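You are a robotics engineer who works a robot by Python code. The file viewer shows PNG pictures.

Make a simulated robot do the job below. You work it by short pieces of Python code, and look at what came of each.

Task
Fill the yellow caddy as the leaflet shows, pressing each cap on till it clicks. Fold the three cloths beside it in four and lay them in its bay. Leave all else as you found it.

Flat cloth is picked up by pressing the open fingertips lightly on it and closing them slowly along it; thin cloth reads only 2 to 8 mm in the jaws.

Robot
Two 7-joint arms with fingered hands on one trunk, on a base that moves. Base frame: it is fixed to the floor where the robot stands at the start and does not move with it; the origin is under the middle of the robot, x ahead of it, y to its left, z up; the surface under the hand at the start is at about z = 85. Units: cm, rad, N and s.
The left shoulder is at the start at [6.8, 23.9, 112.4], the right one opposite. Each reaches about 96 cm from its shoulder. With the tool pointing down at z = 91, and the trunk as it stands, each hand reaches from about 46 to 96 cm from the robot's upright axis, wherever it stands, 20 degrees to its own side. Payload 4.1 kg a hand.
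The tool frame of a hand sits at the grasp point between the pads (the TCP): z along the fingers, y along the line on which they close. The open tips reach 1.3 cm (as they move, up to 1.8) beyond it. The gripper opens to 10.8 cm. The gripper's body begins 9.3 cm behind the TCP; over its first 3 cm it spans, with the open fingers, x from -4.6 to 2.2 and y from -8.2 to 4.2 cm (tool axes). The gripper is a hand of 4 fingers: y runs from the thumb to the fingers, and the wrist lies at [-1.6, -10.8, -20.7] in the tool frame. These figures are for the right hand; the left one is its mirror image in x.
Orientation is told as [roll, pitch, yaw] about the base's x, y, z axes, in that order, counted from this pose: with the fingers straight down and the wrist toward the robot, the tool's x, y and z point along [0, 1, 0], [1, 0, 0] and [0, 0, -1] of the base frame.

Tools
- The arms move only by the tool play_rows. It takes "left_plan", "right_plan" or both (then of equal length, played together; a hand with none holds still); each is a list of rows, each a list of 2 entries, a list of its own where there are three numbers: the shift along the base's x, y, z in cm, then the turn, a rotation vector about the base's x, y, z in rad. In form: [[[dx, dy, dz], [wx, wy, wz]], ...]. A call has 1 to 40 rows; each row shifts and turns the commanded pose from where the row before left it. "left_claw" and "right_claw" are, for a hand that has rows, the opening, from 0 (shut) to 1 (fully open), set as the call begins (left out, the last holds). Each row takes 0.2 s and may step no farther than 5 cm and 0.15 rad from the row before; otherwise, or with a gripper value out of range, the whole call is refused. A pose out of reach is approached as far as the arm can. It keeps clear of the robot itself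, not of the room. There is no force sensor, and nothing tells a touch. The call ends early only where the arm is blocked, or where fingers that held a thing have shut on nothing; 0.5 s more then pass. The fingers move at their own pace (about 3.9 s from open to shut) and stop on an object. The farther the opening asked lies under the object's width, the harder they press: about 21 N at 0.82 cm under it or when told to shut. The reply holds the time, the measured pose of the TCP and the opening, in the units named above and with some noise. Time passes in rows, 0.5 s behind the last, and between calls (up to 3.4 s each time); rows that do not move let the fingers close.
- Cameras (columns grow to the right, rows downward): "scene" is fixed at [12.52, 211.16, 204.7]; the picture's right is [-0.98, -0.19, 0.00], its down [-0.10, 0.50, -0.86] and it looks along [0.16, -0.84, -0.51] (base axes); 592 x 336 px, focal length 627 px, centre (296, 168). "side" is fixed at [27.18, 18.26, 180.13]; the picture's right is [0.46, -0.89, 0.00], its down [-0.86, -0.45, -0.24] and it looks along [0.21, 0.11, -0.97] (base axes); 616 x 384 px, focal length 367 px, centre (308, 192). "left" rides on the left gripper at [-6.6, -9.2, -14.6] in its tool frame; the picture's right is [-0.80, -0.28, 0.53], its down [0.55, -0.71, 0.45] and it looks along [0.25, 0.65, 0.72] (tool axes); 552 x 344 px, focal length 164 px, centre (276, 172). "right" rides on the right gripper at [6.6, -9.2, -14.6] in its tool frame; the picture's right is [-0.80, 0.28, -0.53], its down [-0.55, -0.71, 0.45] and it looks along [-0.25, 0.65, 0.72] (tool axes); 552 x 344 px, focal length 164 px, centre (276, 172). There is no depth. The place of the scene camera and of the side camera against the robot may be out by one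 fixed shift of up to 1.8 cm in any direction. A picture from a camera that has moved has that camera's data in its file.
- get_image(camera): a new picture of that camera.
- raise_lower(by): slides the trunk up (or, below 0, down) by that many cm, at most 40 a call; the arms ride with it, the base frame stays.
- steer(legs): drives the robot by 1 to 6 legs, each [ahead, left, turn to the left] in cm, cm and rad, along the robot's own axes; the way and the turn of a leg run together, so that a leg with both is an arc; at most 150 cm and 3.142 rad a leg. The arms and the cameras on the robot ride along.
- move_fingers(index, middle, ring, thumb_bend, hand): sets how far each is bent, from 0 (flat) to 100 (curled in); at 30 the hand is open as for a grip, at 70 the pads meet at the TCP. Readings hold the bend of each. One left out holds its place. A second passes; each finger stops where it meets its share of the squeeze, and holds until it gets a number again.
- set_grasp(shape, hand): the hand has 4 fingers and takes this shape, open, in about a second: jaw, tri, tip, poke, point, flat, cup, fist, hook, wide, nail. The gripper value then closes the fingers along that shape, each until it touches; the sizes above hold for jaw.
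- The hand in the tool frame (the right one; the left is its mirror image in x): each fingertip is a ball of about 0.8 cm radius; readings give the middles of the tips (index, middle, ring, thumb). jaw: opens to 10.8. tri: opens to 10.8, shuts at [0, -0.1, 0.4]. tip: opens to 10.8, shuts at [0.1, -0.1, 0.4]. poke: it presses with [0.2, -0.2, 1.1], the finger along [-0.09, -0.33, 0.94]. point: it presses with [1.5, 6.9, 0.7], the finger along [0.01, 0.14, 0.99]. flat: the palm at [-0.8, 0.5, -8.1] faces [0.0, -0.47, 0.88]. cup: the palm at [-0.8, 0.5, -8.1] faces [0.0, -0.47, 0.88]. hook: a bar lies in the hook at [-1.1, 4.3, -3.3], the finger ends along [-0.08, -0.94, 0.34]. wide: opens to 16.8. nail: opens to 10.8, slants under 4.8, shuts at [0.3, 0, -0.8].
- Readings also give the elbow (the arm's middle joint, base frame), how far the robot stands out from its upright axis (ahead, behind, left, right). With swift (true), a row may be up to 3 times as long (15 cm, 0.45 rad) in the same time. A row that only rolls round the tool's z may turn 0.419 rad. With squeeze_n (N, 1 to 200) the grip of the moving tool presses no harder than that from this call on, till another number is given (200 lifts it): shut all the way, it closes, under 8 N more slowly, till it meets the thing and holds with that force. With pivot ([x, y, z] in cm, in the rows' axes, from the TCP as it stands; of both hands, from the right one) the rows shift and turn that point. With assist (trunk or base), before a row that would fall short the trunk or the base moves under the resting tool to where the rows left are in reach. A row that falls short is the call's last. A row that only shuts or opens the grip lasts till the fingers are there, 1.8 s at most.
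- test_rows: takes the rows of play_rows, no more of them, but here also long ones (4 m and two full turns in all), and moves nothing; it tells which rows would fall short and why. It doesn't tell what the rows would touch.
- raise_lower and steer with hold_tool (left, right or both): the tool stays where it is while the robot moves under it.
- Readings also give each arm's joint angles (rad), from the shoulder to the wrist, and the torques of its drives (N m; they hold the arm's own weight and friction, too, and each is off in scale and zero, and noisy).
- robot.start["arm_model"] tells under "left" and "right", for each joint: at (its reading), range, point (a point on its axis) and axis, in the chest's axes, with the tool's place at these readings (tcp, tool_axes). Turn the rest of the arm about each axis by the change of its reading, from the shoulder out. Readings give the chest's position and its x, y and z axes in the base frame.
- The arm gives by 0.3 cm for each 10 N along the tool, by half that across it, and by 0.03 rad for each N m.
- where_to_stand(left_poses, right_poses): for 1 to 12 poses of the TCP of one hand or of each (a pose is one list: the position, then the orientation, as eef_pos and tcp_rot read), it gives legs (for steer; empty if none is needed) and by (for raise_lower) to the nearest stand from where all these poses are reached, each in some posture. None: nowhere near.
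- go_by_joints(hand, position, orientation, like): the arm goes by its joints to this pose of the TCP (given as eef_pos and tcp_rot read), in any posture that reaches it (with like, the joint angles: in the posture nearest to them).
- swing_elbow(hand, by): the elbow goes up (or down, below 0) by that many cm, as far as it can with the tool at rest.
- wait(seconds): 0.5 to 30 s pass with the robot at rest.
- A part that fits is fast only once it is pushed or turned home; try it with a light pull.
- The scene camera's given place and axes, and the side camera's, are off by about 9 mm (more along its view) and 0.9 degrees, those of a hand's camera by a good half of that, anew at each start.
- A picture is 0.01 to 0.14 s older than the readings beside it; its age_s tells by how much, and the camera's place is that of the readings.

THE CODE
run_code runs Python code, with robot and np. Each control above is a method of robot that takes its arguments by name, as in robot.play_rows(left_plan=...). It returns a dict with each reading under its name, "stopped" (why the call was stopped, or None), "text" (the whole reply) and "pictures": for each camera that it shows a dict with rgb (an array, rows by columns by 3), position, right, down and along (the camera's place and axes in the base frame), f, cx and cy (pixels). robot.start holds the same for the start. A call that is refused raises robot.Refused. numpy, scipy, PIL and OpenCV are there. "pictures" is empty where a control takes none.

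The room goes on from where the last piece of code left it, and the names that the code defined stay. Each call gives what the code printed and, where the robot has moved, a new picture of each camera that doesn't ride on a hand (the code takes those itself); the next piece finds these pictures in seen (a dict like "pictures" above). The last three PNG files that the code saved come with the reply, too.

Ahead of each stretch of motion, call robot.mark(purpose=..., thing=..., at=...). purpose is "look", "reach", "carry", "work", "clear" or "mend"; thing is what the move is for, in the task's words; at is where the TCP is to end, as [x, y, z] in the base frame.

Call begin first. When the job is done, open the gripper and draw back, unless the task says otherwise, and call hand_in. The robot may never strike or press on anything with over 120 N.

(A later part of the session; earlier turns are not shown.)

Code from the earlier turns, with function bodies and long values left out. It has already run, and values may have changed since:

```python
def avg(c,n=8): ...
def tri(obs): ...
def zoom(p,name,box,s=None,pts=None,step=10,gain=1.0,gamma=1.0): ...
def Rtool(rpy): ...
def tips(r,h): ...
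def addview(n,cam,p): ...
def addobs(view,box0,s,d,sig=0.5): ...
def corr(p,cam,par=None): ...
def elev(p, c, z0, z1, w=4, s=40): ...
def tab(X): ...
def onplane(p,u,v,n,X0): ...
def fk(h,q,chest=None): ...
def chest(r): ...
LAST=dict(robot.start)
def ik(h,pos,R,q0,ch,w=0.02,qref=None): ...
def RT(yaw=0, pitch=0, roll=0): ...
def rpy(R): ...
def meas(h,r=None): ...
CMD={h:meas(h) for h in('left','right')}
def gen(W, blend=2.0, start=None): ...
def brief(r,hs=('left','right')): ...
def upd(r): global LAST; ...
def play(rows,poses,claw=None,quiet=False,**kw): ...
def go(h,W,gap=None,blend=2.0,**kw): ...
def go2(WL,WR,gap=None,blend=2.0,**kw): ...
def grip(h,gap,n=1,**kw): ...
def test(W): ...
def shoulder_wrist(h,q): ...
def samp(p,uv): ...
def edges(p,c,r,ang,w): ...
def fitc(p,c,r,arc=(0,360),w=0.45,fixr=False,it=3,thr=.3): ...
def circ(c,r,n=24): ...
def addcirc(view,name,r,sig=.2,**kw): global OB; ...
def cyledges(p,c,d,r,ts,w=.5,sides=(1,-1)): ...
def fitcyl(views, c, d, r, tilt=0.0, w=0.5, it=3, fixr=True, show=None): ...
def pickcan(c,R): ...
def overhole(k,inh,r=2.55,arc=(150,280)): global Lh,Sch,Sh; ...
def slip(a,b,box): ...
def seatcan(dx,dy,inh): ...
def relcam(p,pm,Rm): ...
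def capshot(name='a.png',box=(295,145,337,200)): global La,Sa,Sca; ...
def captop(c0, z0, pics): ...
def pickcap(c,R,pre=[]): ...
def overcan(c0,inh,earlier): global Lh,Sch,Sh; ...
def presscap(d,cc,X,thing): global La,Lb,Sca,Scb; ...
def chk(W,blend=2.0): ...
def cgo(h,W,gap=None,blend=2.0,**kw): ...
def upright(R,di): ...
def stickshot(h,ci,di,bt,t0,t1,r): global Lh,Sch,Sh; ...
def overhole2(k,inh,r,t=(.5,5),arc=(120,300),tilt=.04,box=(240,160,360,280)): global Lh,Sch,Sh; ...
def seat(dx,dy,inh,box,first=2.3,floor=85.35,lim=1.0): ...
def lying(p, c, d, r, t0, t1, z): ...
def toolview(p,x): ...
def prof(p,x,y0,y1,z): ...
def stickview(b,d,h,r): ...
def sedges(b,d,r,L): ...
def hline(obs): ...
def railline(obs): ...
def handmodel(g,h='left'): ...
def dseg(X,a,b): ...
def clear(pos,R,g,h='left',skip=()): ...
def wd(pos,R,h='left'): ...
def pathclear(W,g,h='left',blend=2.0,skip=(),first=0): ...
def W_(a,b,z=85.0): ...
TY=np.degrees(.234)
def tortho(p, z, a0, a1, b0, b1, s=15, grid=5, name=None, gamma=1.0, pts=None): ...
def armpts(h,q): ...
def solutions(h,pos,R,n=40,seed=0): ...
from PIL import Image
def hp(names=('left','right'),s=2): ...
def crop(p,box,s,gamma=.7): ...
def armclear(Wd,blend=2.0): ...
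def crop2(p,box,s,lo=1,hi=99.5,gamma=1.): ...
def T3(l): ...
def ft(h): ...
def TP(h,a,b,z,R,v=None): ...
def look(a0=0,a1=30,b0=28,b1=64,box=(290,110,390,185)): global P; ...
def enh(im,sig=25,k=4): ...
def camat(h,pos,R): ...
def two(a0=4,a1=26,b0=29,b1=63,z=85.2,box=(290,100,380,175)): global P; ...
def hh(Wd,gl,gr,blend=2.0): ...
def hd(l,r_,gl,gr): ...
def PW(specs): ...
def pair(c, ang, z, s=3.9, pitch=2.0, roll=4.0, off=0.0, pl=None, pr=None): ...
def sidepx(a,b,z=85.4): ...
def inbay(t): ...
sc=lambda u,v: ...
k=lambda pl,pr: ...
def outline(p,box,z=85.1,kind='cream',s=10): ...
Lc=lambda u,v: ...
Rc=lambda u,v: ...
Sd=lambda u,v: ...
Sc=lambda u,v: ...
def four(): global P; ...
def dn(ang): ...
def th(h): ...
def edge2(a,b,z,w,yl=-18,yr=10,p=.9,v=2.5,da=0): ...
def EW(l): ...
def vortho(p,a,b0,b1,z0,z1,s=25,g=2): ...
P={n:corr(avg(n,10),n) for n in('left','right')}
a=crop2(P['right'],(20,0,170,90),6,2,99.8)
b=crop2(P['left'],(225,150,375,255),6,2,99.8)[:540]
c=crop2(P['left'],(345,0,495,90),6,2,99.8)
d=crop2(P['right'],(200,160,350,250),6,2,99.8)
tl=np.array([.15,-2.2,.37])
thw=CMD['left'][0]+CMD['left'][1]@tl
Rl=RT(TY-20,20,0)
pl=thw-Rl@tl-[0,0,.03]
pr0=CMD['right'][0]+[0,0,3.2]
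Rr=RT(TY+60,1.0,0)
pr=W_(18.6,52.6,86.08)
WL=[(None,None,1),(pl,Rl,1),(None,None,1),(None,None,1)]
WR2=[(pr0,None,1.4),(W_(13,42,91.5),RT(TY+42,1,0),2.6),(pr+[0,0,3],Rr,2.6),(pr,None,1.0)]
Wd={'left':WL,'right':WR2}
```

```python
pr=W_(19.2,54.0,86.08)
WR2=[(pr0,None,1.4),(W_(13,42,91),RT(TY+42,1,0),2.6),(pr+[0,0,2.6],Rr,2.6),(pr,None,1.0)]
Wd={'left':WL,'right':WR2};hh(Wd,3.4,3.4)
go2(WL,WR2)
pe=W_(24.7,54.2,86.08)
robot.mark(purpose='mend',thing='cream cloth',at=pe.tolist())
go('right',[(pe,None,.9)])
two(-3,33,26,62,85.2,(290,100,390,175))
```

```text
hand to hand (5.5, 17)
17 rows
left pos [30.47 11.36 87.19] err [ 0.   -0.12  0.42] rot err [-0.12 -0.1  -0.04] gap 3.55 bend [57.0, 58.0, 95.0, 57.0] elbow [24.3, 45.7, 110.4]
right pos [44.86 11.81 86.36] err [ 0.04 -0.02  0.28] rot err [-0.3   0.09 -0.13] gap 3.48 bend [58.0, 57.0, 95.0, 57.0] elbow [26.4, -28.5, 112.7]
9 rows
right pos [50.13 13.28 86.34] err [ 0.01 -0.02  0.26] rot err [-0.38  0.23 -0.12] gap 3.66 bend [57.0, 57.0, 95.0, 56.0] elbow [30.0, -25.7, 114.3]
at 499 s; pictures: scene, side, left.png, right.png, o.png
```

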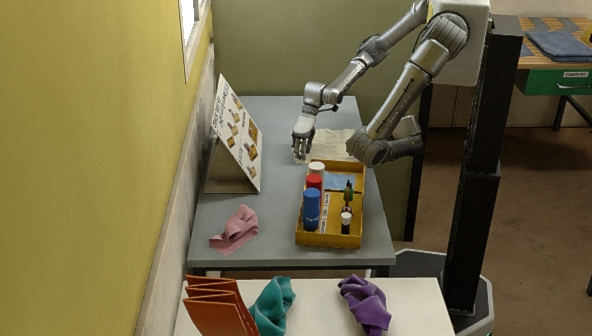

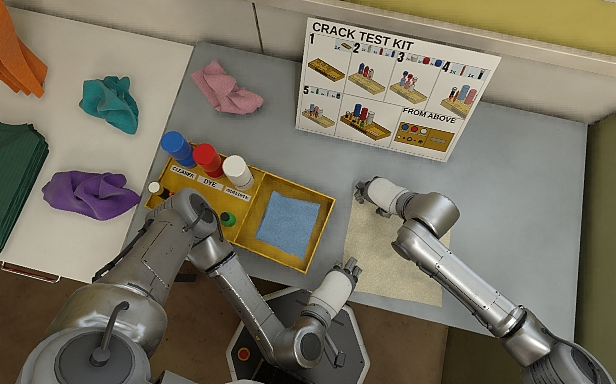

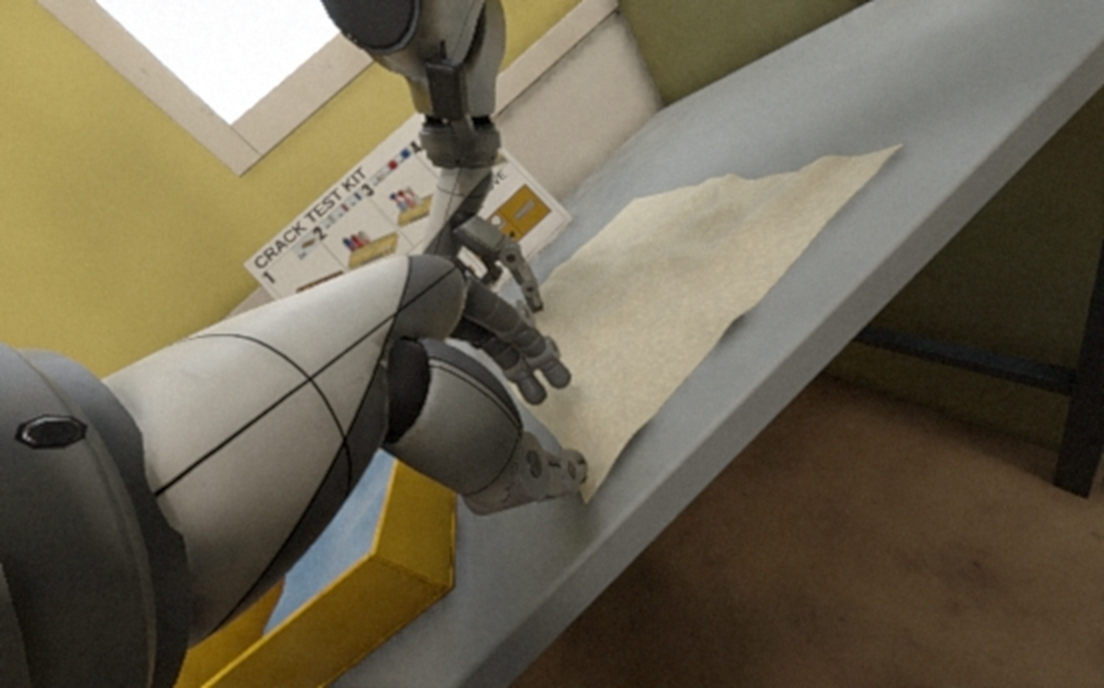

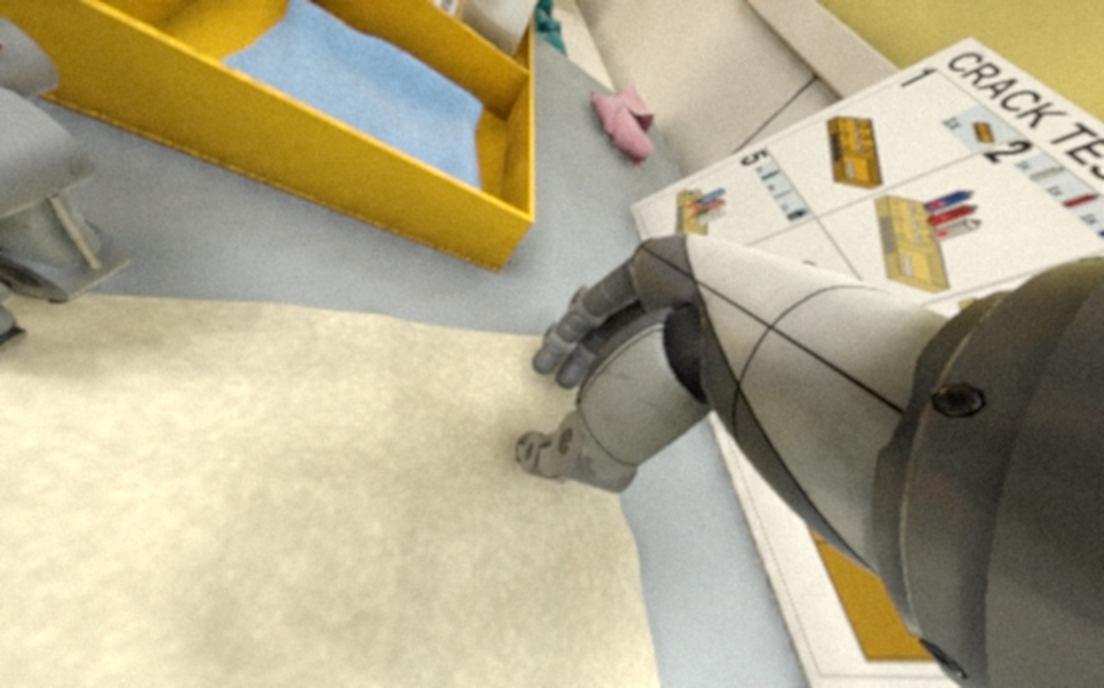

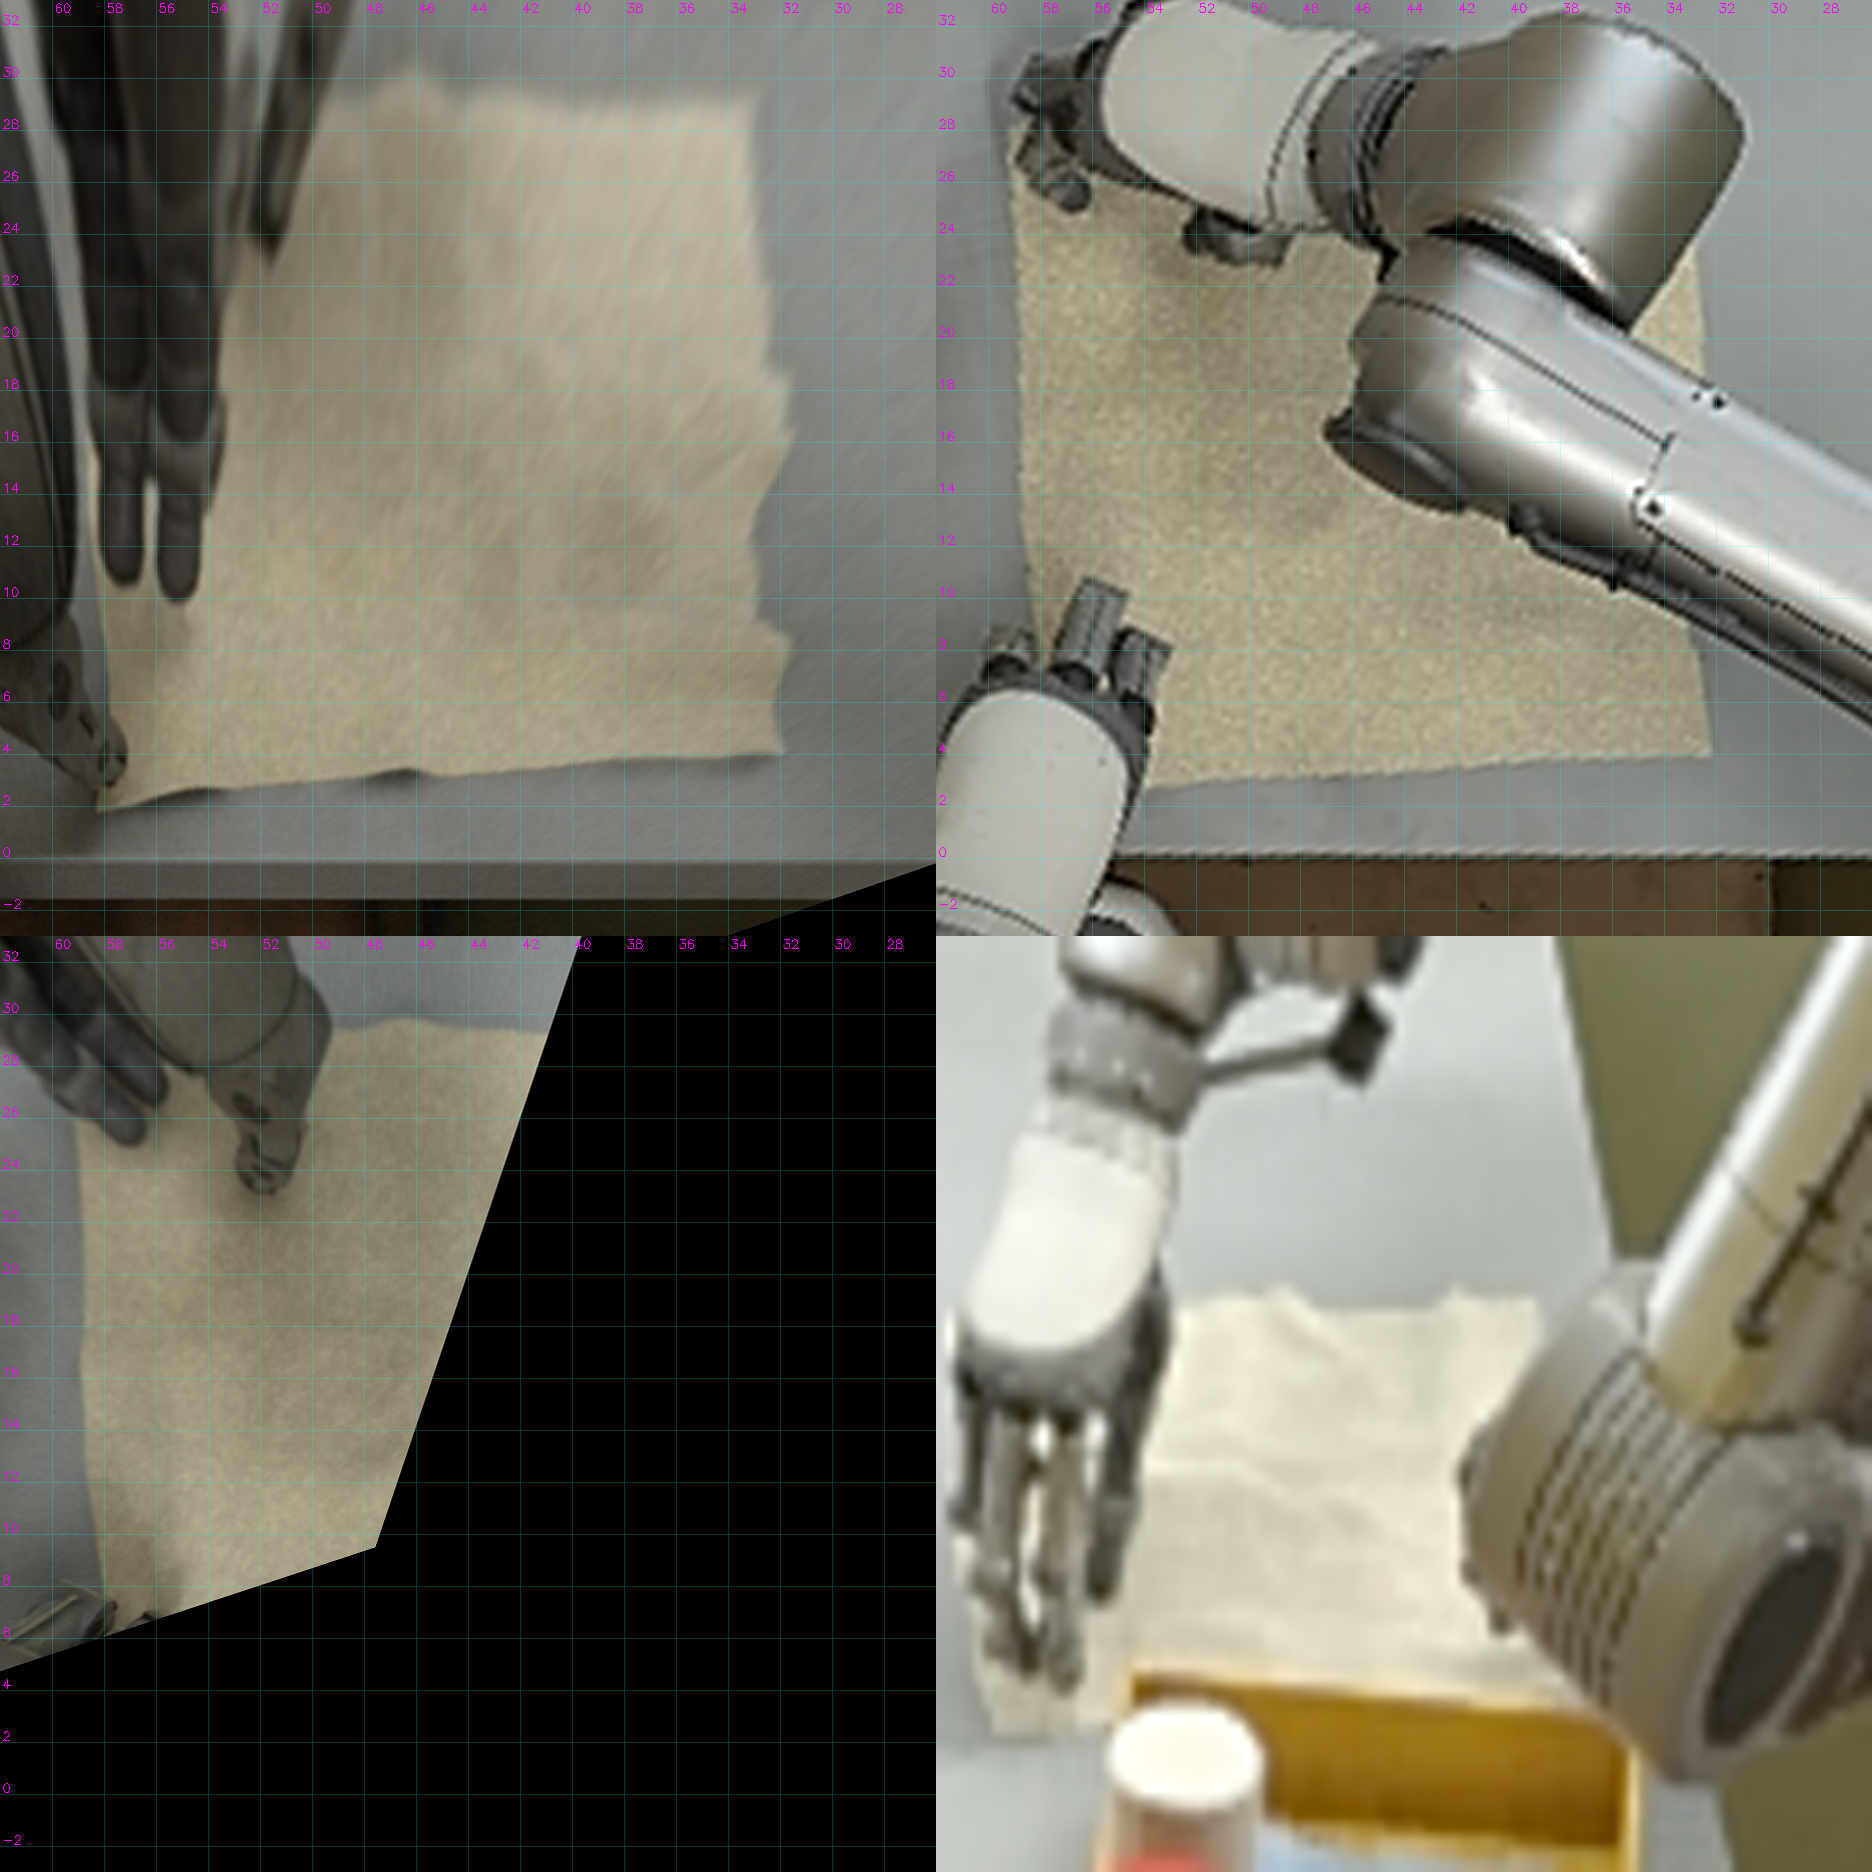

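```python
Rm=RT(TY+3,.9,0)
pl=W_(15.15,56.1,89.5);pr=W_(16.45,35.4,89.5)
WL=[(CMD['left'][0]+[0,0,2.2],None,1.2),(W_(8,57,90.5),RT(TY-12,12,0),2),(pl,Rm,2)]
WR2=[(CMD['right'][0]+[0,0,2.8],None,1.2),(W_(20,43,90.5),RT(TY+30,1,0),2.6),(pr,Rm,2.4)]
Wd={'left':WL,'right':WR2}
if chk(Wd):
    armclear(Wd);hh(Wd,3.4,3.4)
    robot.mark(purpose='reach',thing='cream cloth',at=W_(15.15,56.1,86).tolist())
    go2(WL,WR2)
    two(-1,33,28,62,85.15,(290,100,390,175))
```

```text
left 13 rows; wrist distance 41.9..46.3 max step 1.85 0.083
right 13 rows; wrist distance 45.5..59.1 max step 2.59 0.120
in reach
left arm clearance (np.float64(4.9), 'hBrush', 1) ik err 0.00 end q [ 0.58  0.44 -1.57  1.96 -0.05 -1.75  1.97] elbow [  9.  90. 112.]
right arm clearance (np.float64(10.6), 'rimlevel', 0) ik err 0.00 end q [ 0.09  0.58 -0.8   2.01  0.04 -1.1   0.72] elbow [-25.  18. 108.]
hand to hand (2.9, 13)
13 rows
left pos [40.37 12.88 89.63] err [-0.02 -0.05  0.13] rot err [ 0.05  0.24 -0.02] gap 3.55 bend [57.0, 58.0, 95.0, 56.0] elbow [26.9, 45.0, 111.8]
right pos [46.54 -7.08 89.43] err [ 0.09 -0.18 -0.07] rot err [-0.14  0.06 -0.08] gap 3.44 bend [57.0, 57.0, 95.0, 58.0] elbow [10.6, -33.9, 109.0]
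at 502 s; pictures: scene, side, left.png, right.png, o.png
```

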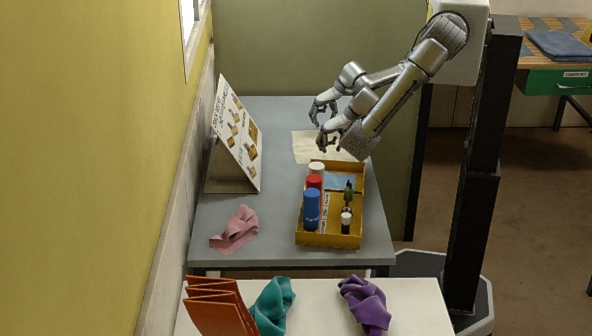

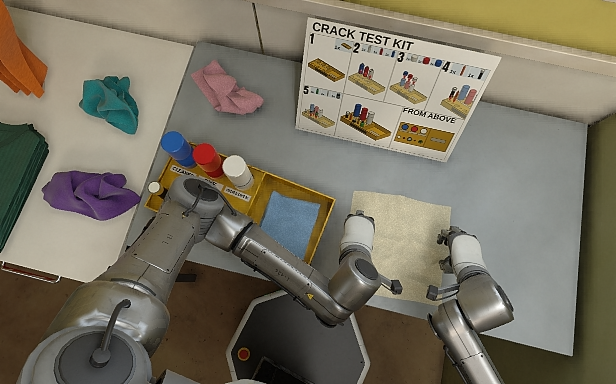

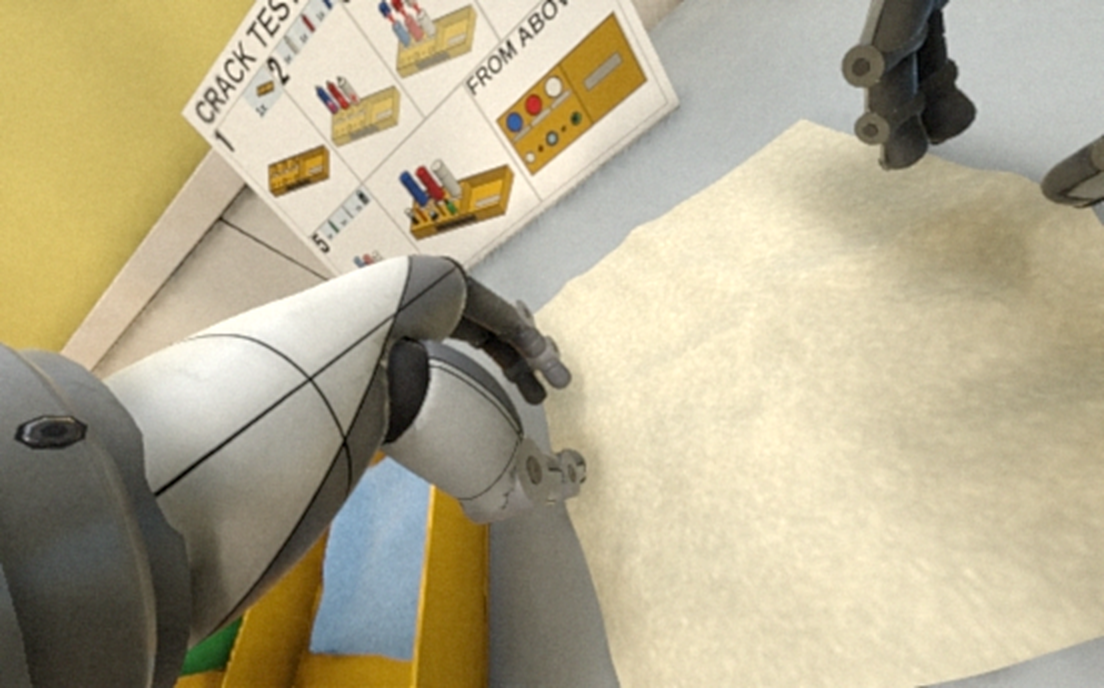

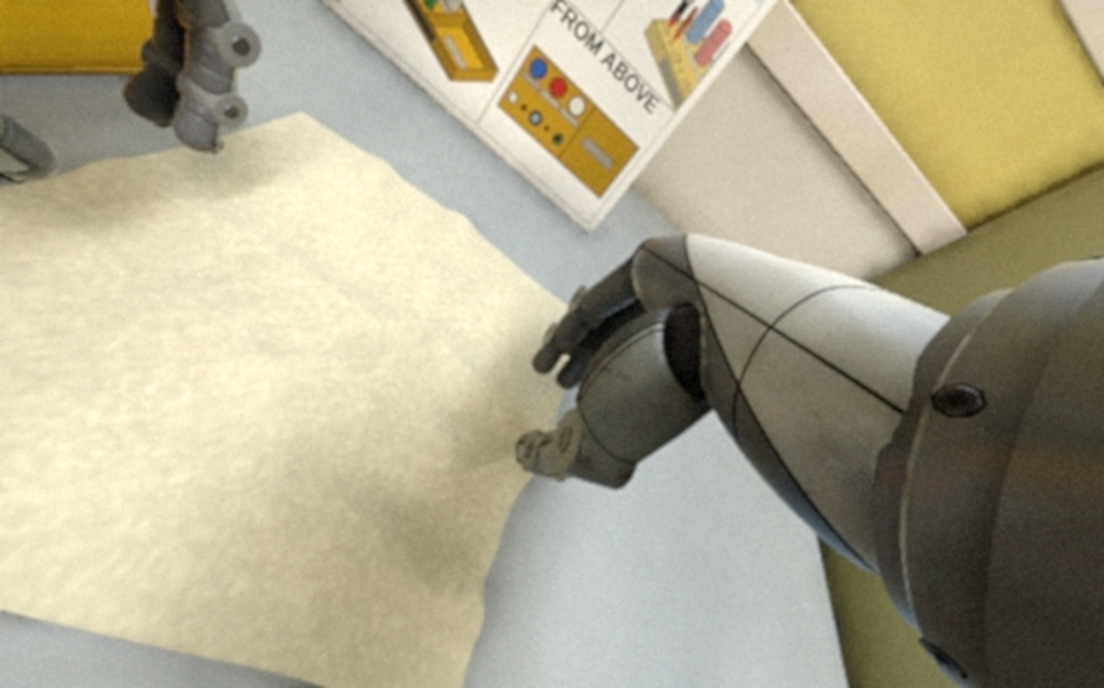

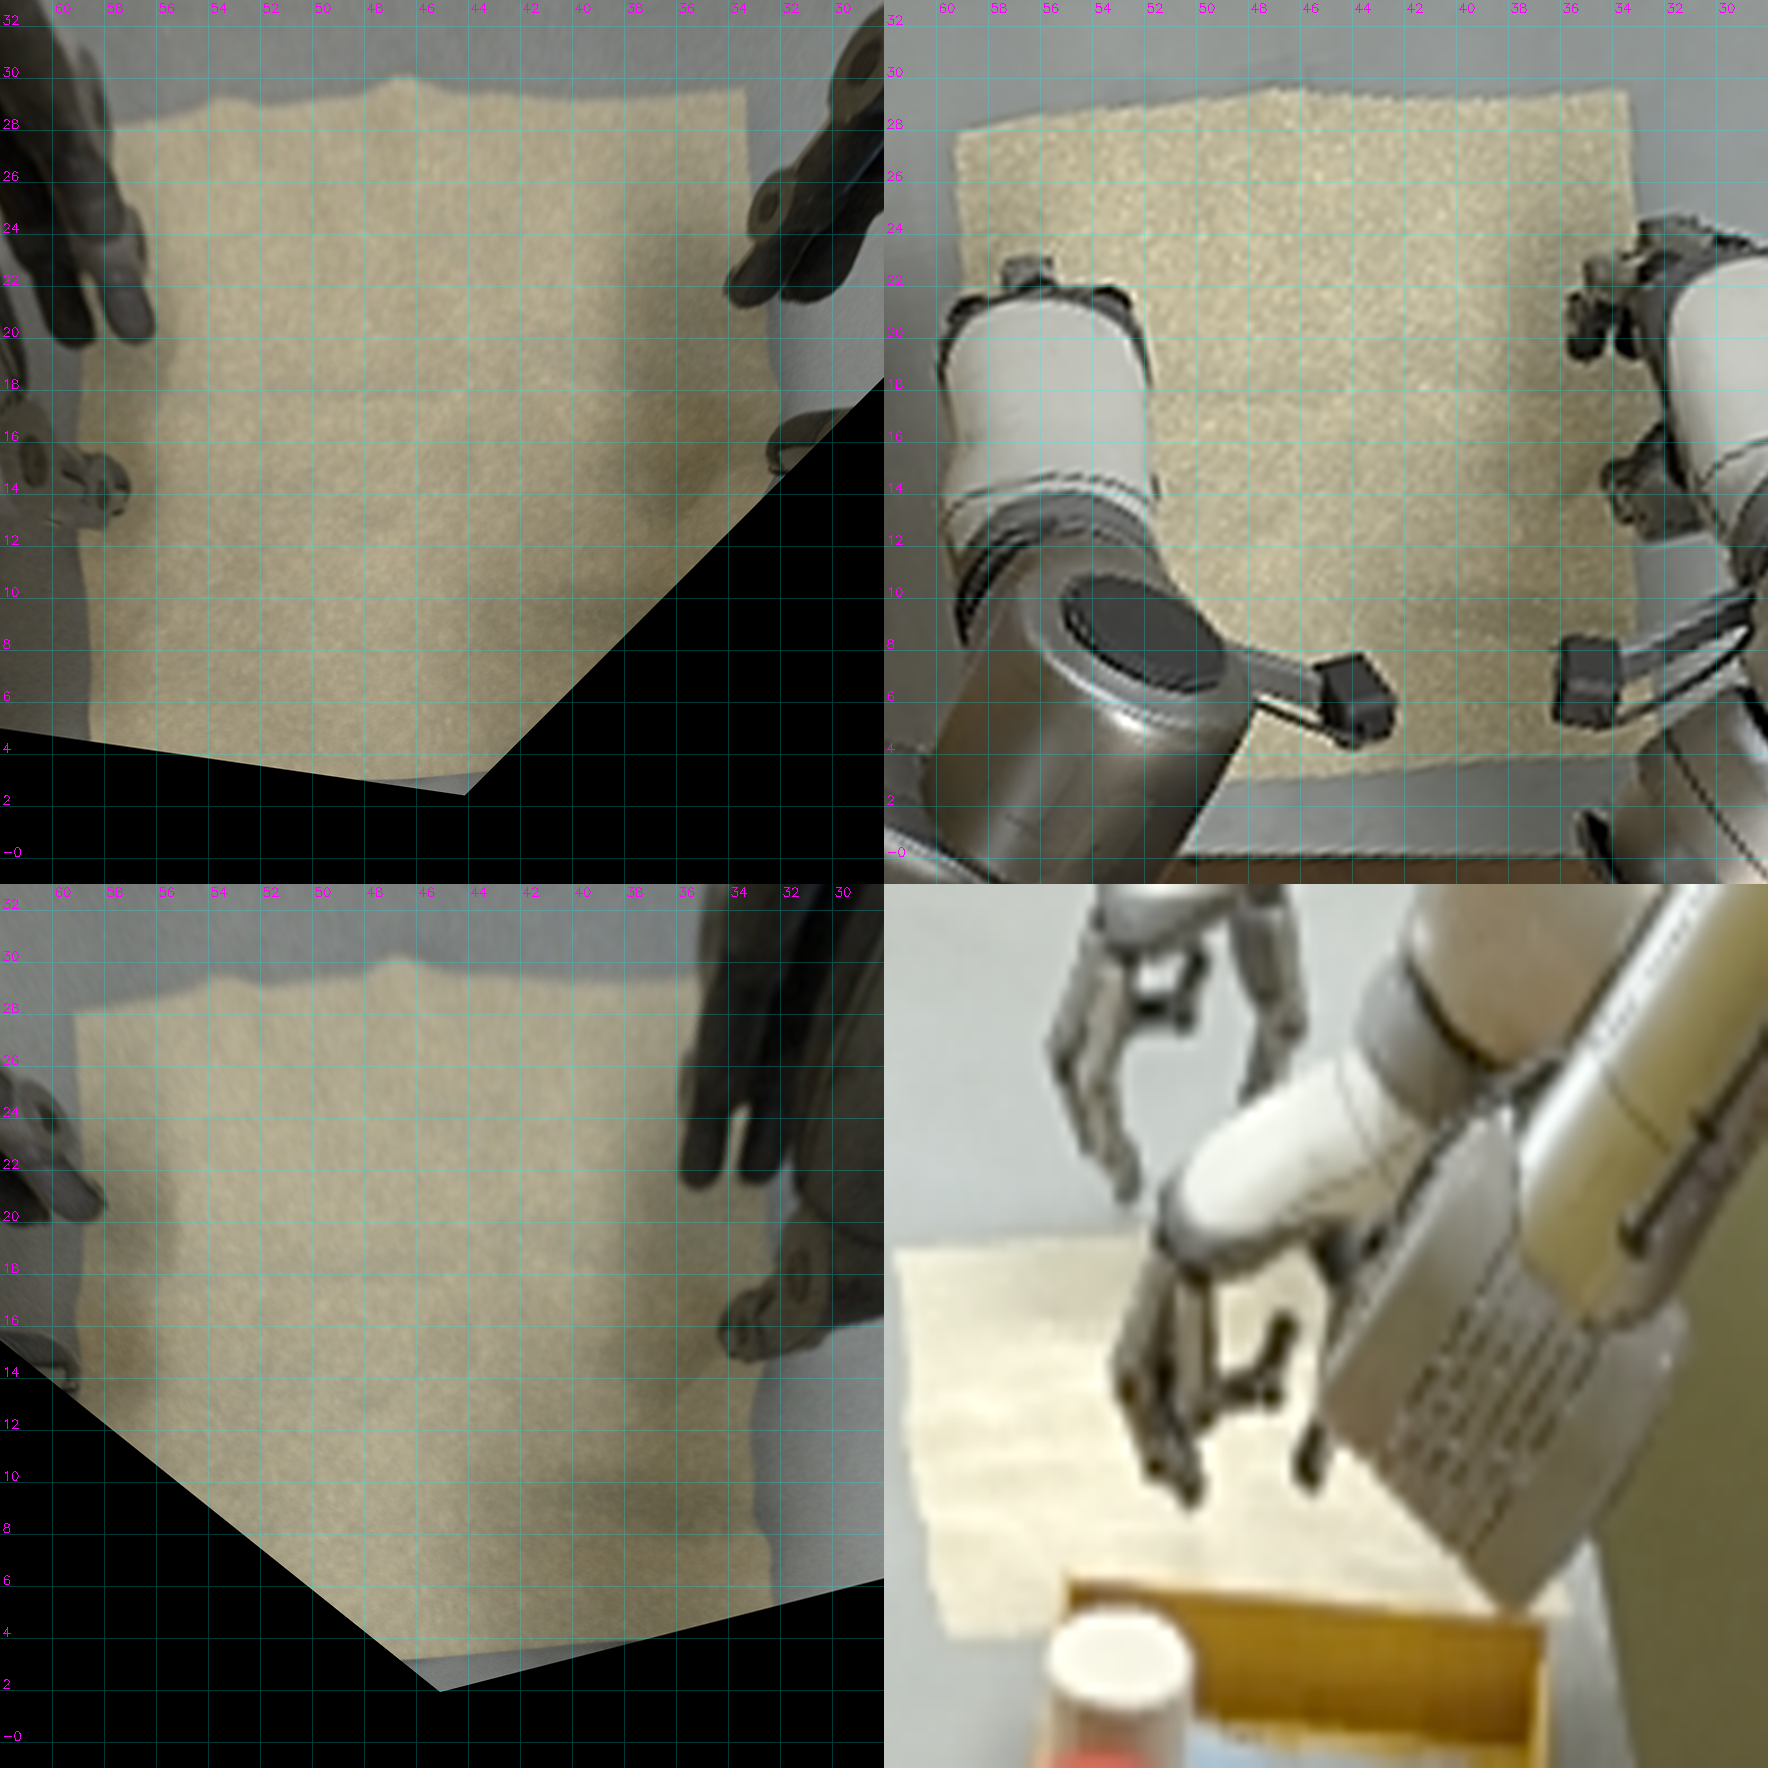

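```python
pl=W_(15.3,56.2,86.0);pr=W_(16.5,35.4,86.0)
go2([(pl,None,1.1)],[(pr,None,1.1)],blend=1.5)
for h in('left','right'): print(h,tab(tips(LAST,h)).round(2).tolist())
grip(['left','right'],0,1,squeeze_n=7)
two(-1,33,28,62,85.15,(290,100,390,175))
```

```text
5 rows
left pos [40.4  12.94 86.31] err [-0.11 -0.13  0.31] rot err [-0.06  0.2  -0.14] gap 3.59 bend [57.0, 58.0, 95.0, 56.0] elbow [25.9, 44.8, 111.1]
right pos [46.48 -7.04 86.36] err [-0.02 -0.15  0.36] rot err [-0.27  0.32  0.09] gap 3.51 bend [57.0, 57.0, 95.0, 57.0] elbow [10.1, -33.0, 108.4]
left [[17.78, 55.31, 85.93], [17.52, 57.12, 85.93], [14.13, 58.79, 92.19], [12.7, 56.21, 85.94]]
right [[18.96, 36.26, 85.99], [19.05, 34.53, 85.95], [15.8, 32.52, 92.39], [13.85, 34.93, 86.1]]
1 rows
left pos [40.4  12.95 86.33] err [-0.11 -0.12  0.33] rot err [-0.17  0.17 -0.08] gap 0.0 bend [71.0, 72.0, 99.0, 70.0] elbow [25.9, 44.8, 111.1]
right pos [46.51 -6.99 86.42] err [ 0.01 -0.1   0.42] rot err [-0.17  0.17  0.09] gap 0.0 bend [70.0, 72.0, 99.0, 70.0] elbow [10.1, -33.0, 108.4]
at 506 s; pictures: scene, side, left.png, right.png, o.png
```

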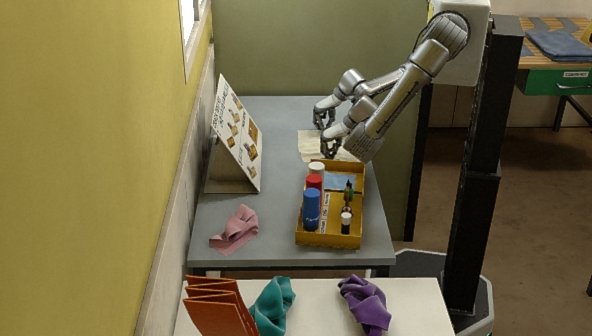

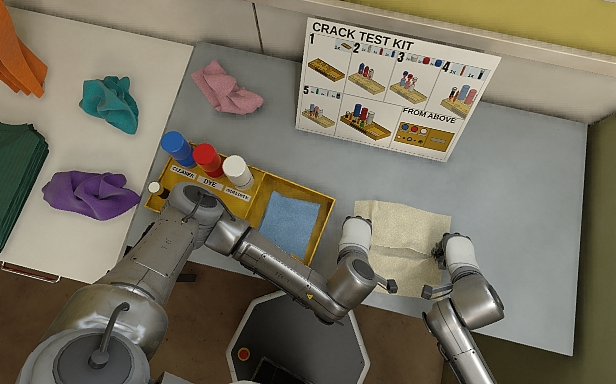

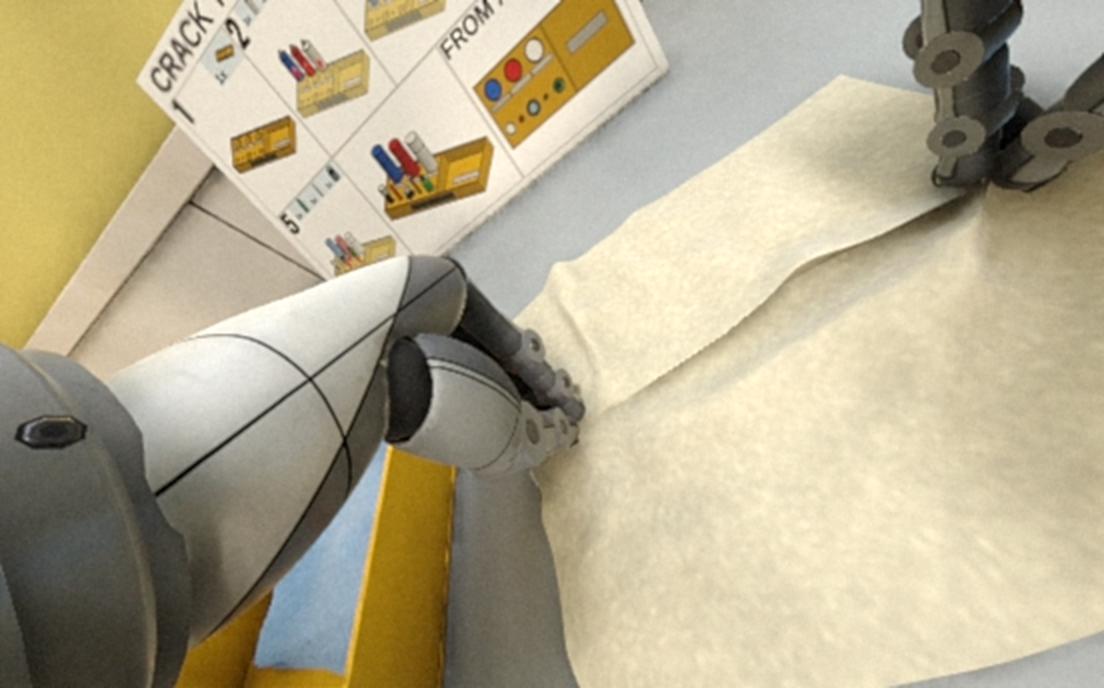

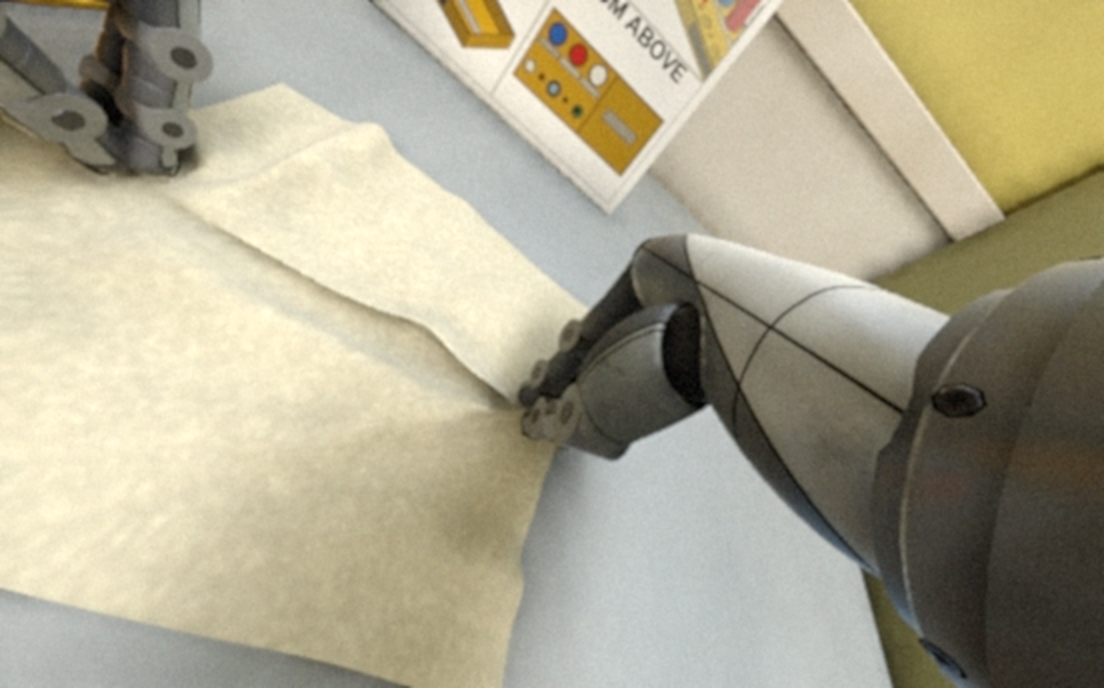

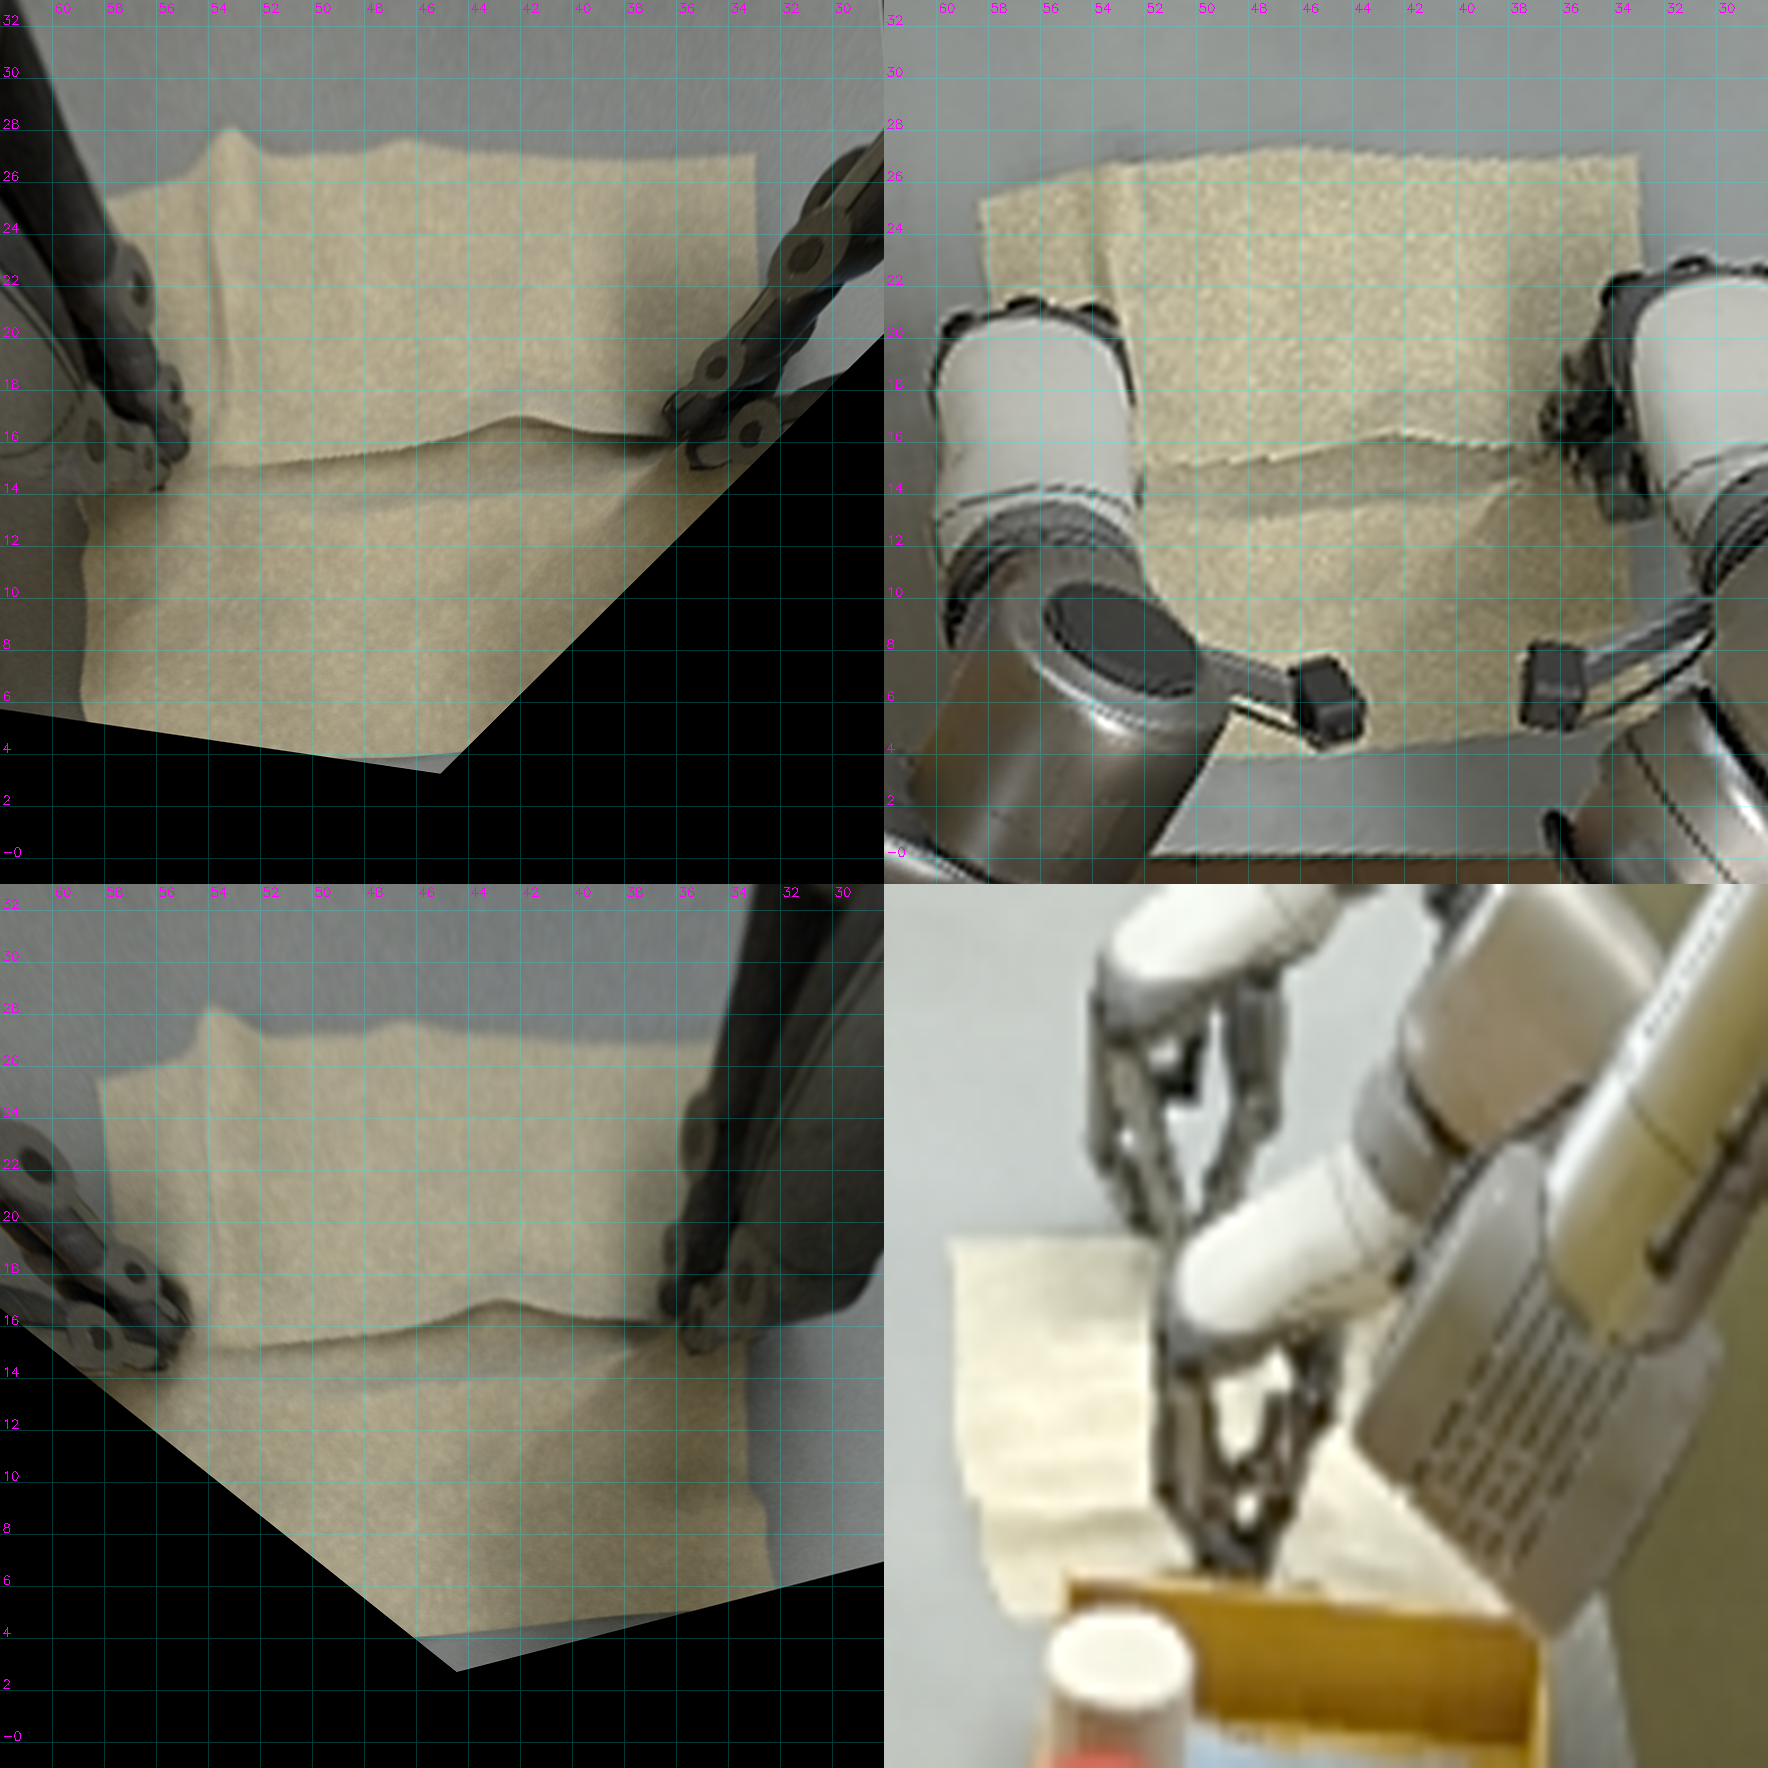

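```python
robot.mark(purpose='work',thing='cream cloth',at=W_(15.9,56.5,98.4).tolist())
go2([(W_(15.3,56.2,88),None,.9),(W_(15.9,56.45,98.4),RT(TY,0,0),1.8)],[(W_(16.5,35.4,88),None,.9),(W_(15.9,35.25,98.4),RT(TY,0,0),1.8)])
P={n:corr(avg(n,6),n) for n in('left','right','scene')}
Image.fromarray(np.hstack([vortho(P['left'],15.4,28,62,82,100),vortho(P['right'],15.4,28,62,82,100)])).save('o.png')
Image.fromarray(np.hstack([crop2(P['left'],(260,60,552,344),3,2,99.5),crop2(P['right'],(0,50,292,334),3,2,99.5)])).save('z.png')
Image.fromarray(crop(P['scene'],(290,100,370,170),10)).save('s.png')
```

```text
11 rows
left pos [41.07 13.4  98.51] err [ 0.03 -0.05  0.11] rot err [-0.11 -0.26  0.17] gap 0.0 bend [70.0, 71.0, 96.0, 70.0] elbow [29.5, 46.0, 114.3]
right pos [45.96 -7.31 98.32] err [ 0.01 -0.14 -0.08] rot err [-0.14 -0.15  0.17] gap 0.0 bend [71.0, 72.0, 100.0, 70.0] elbow [13.0, -35.1, 110.3]
at 511 s; pictures: scene, side, o.png, z.png, s.png
```

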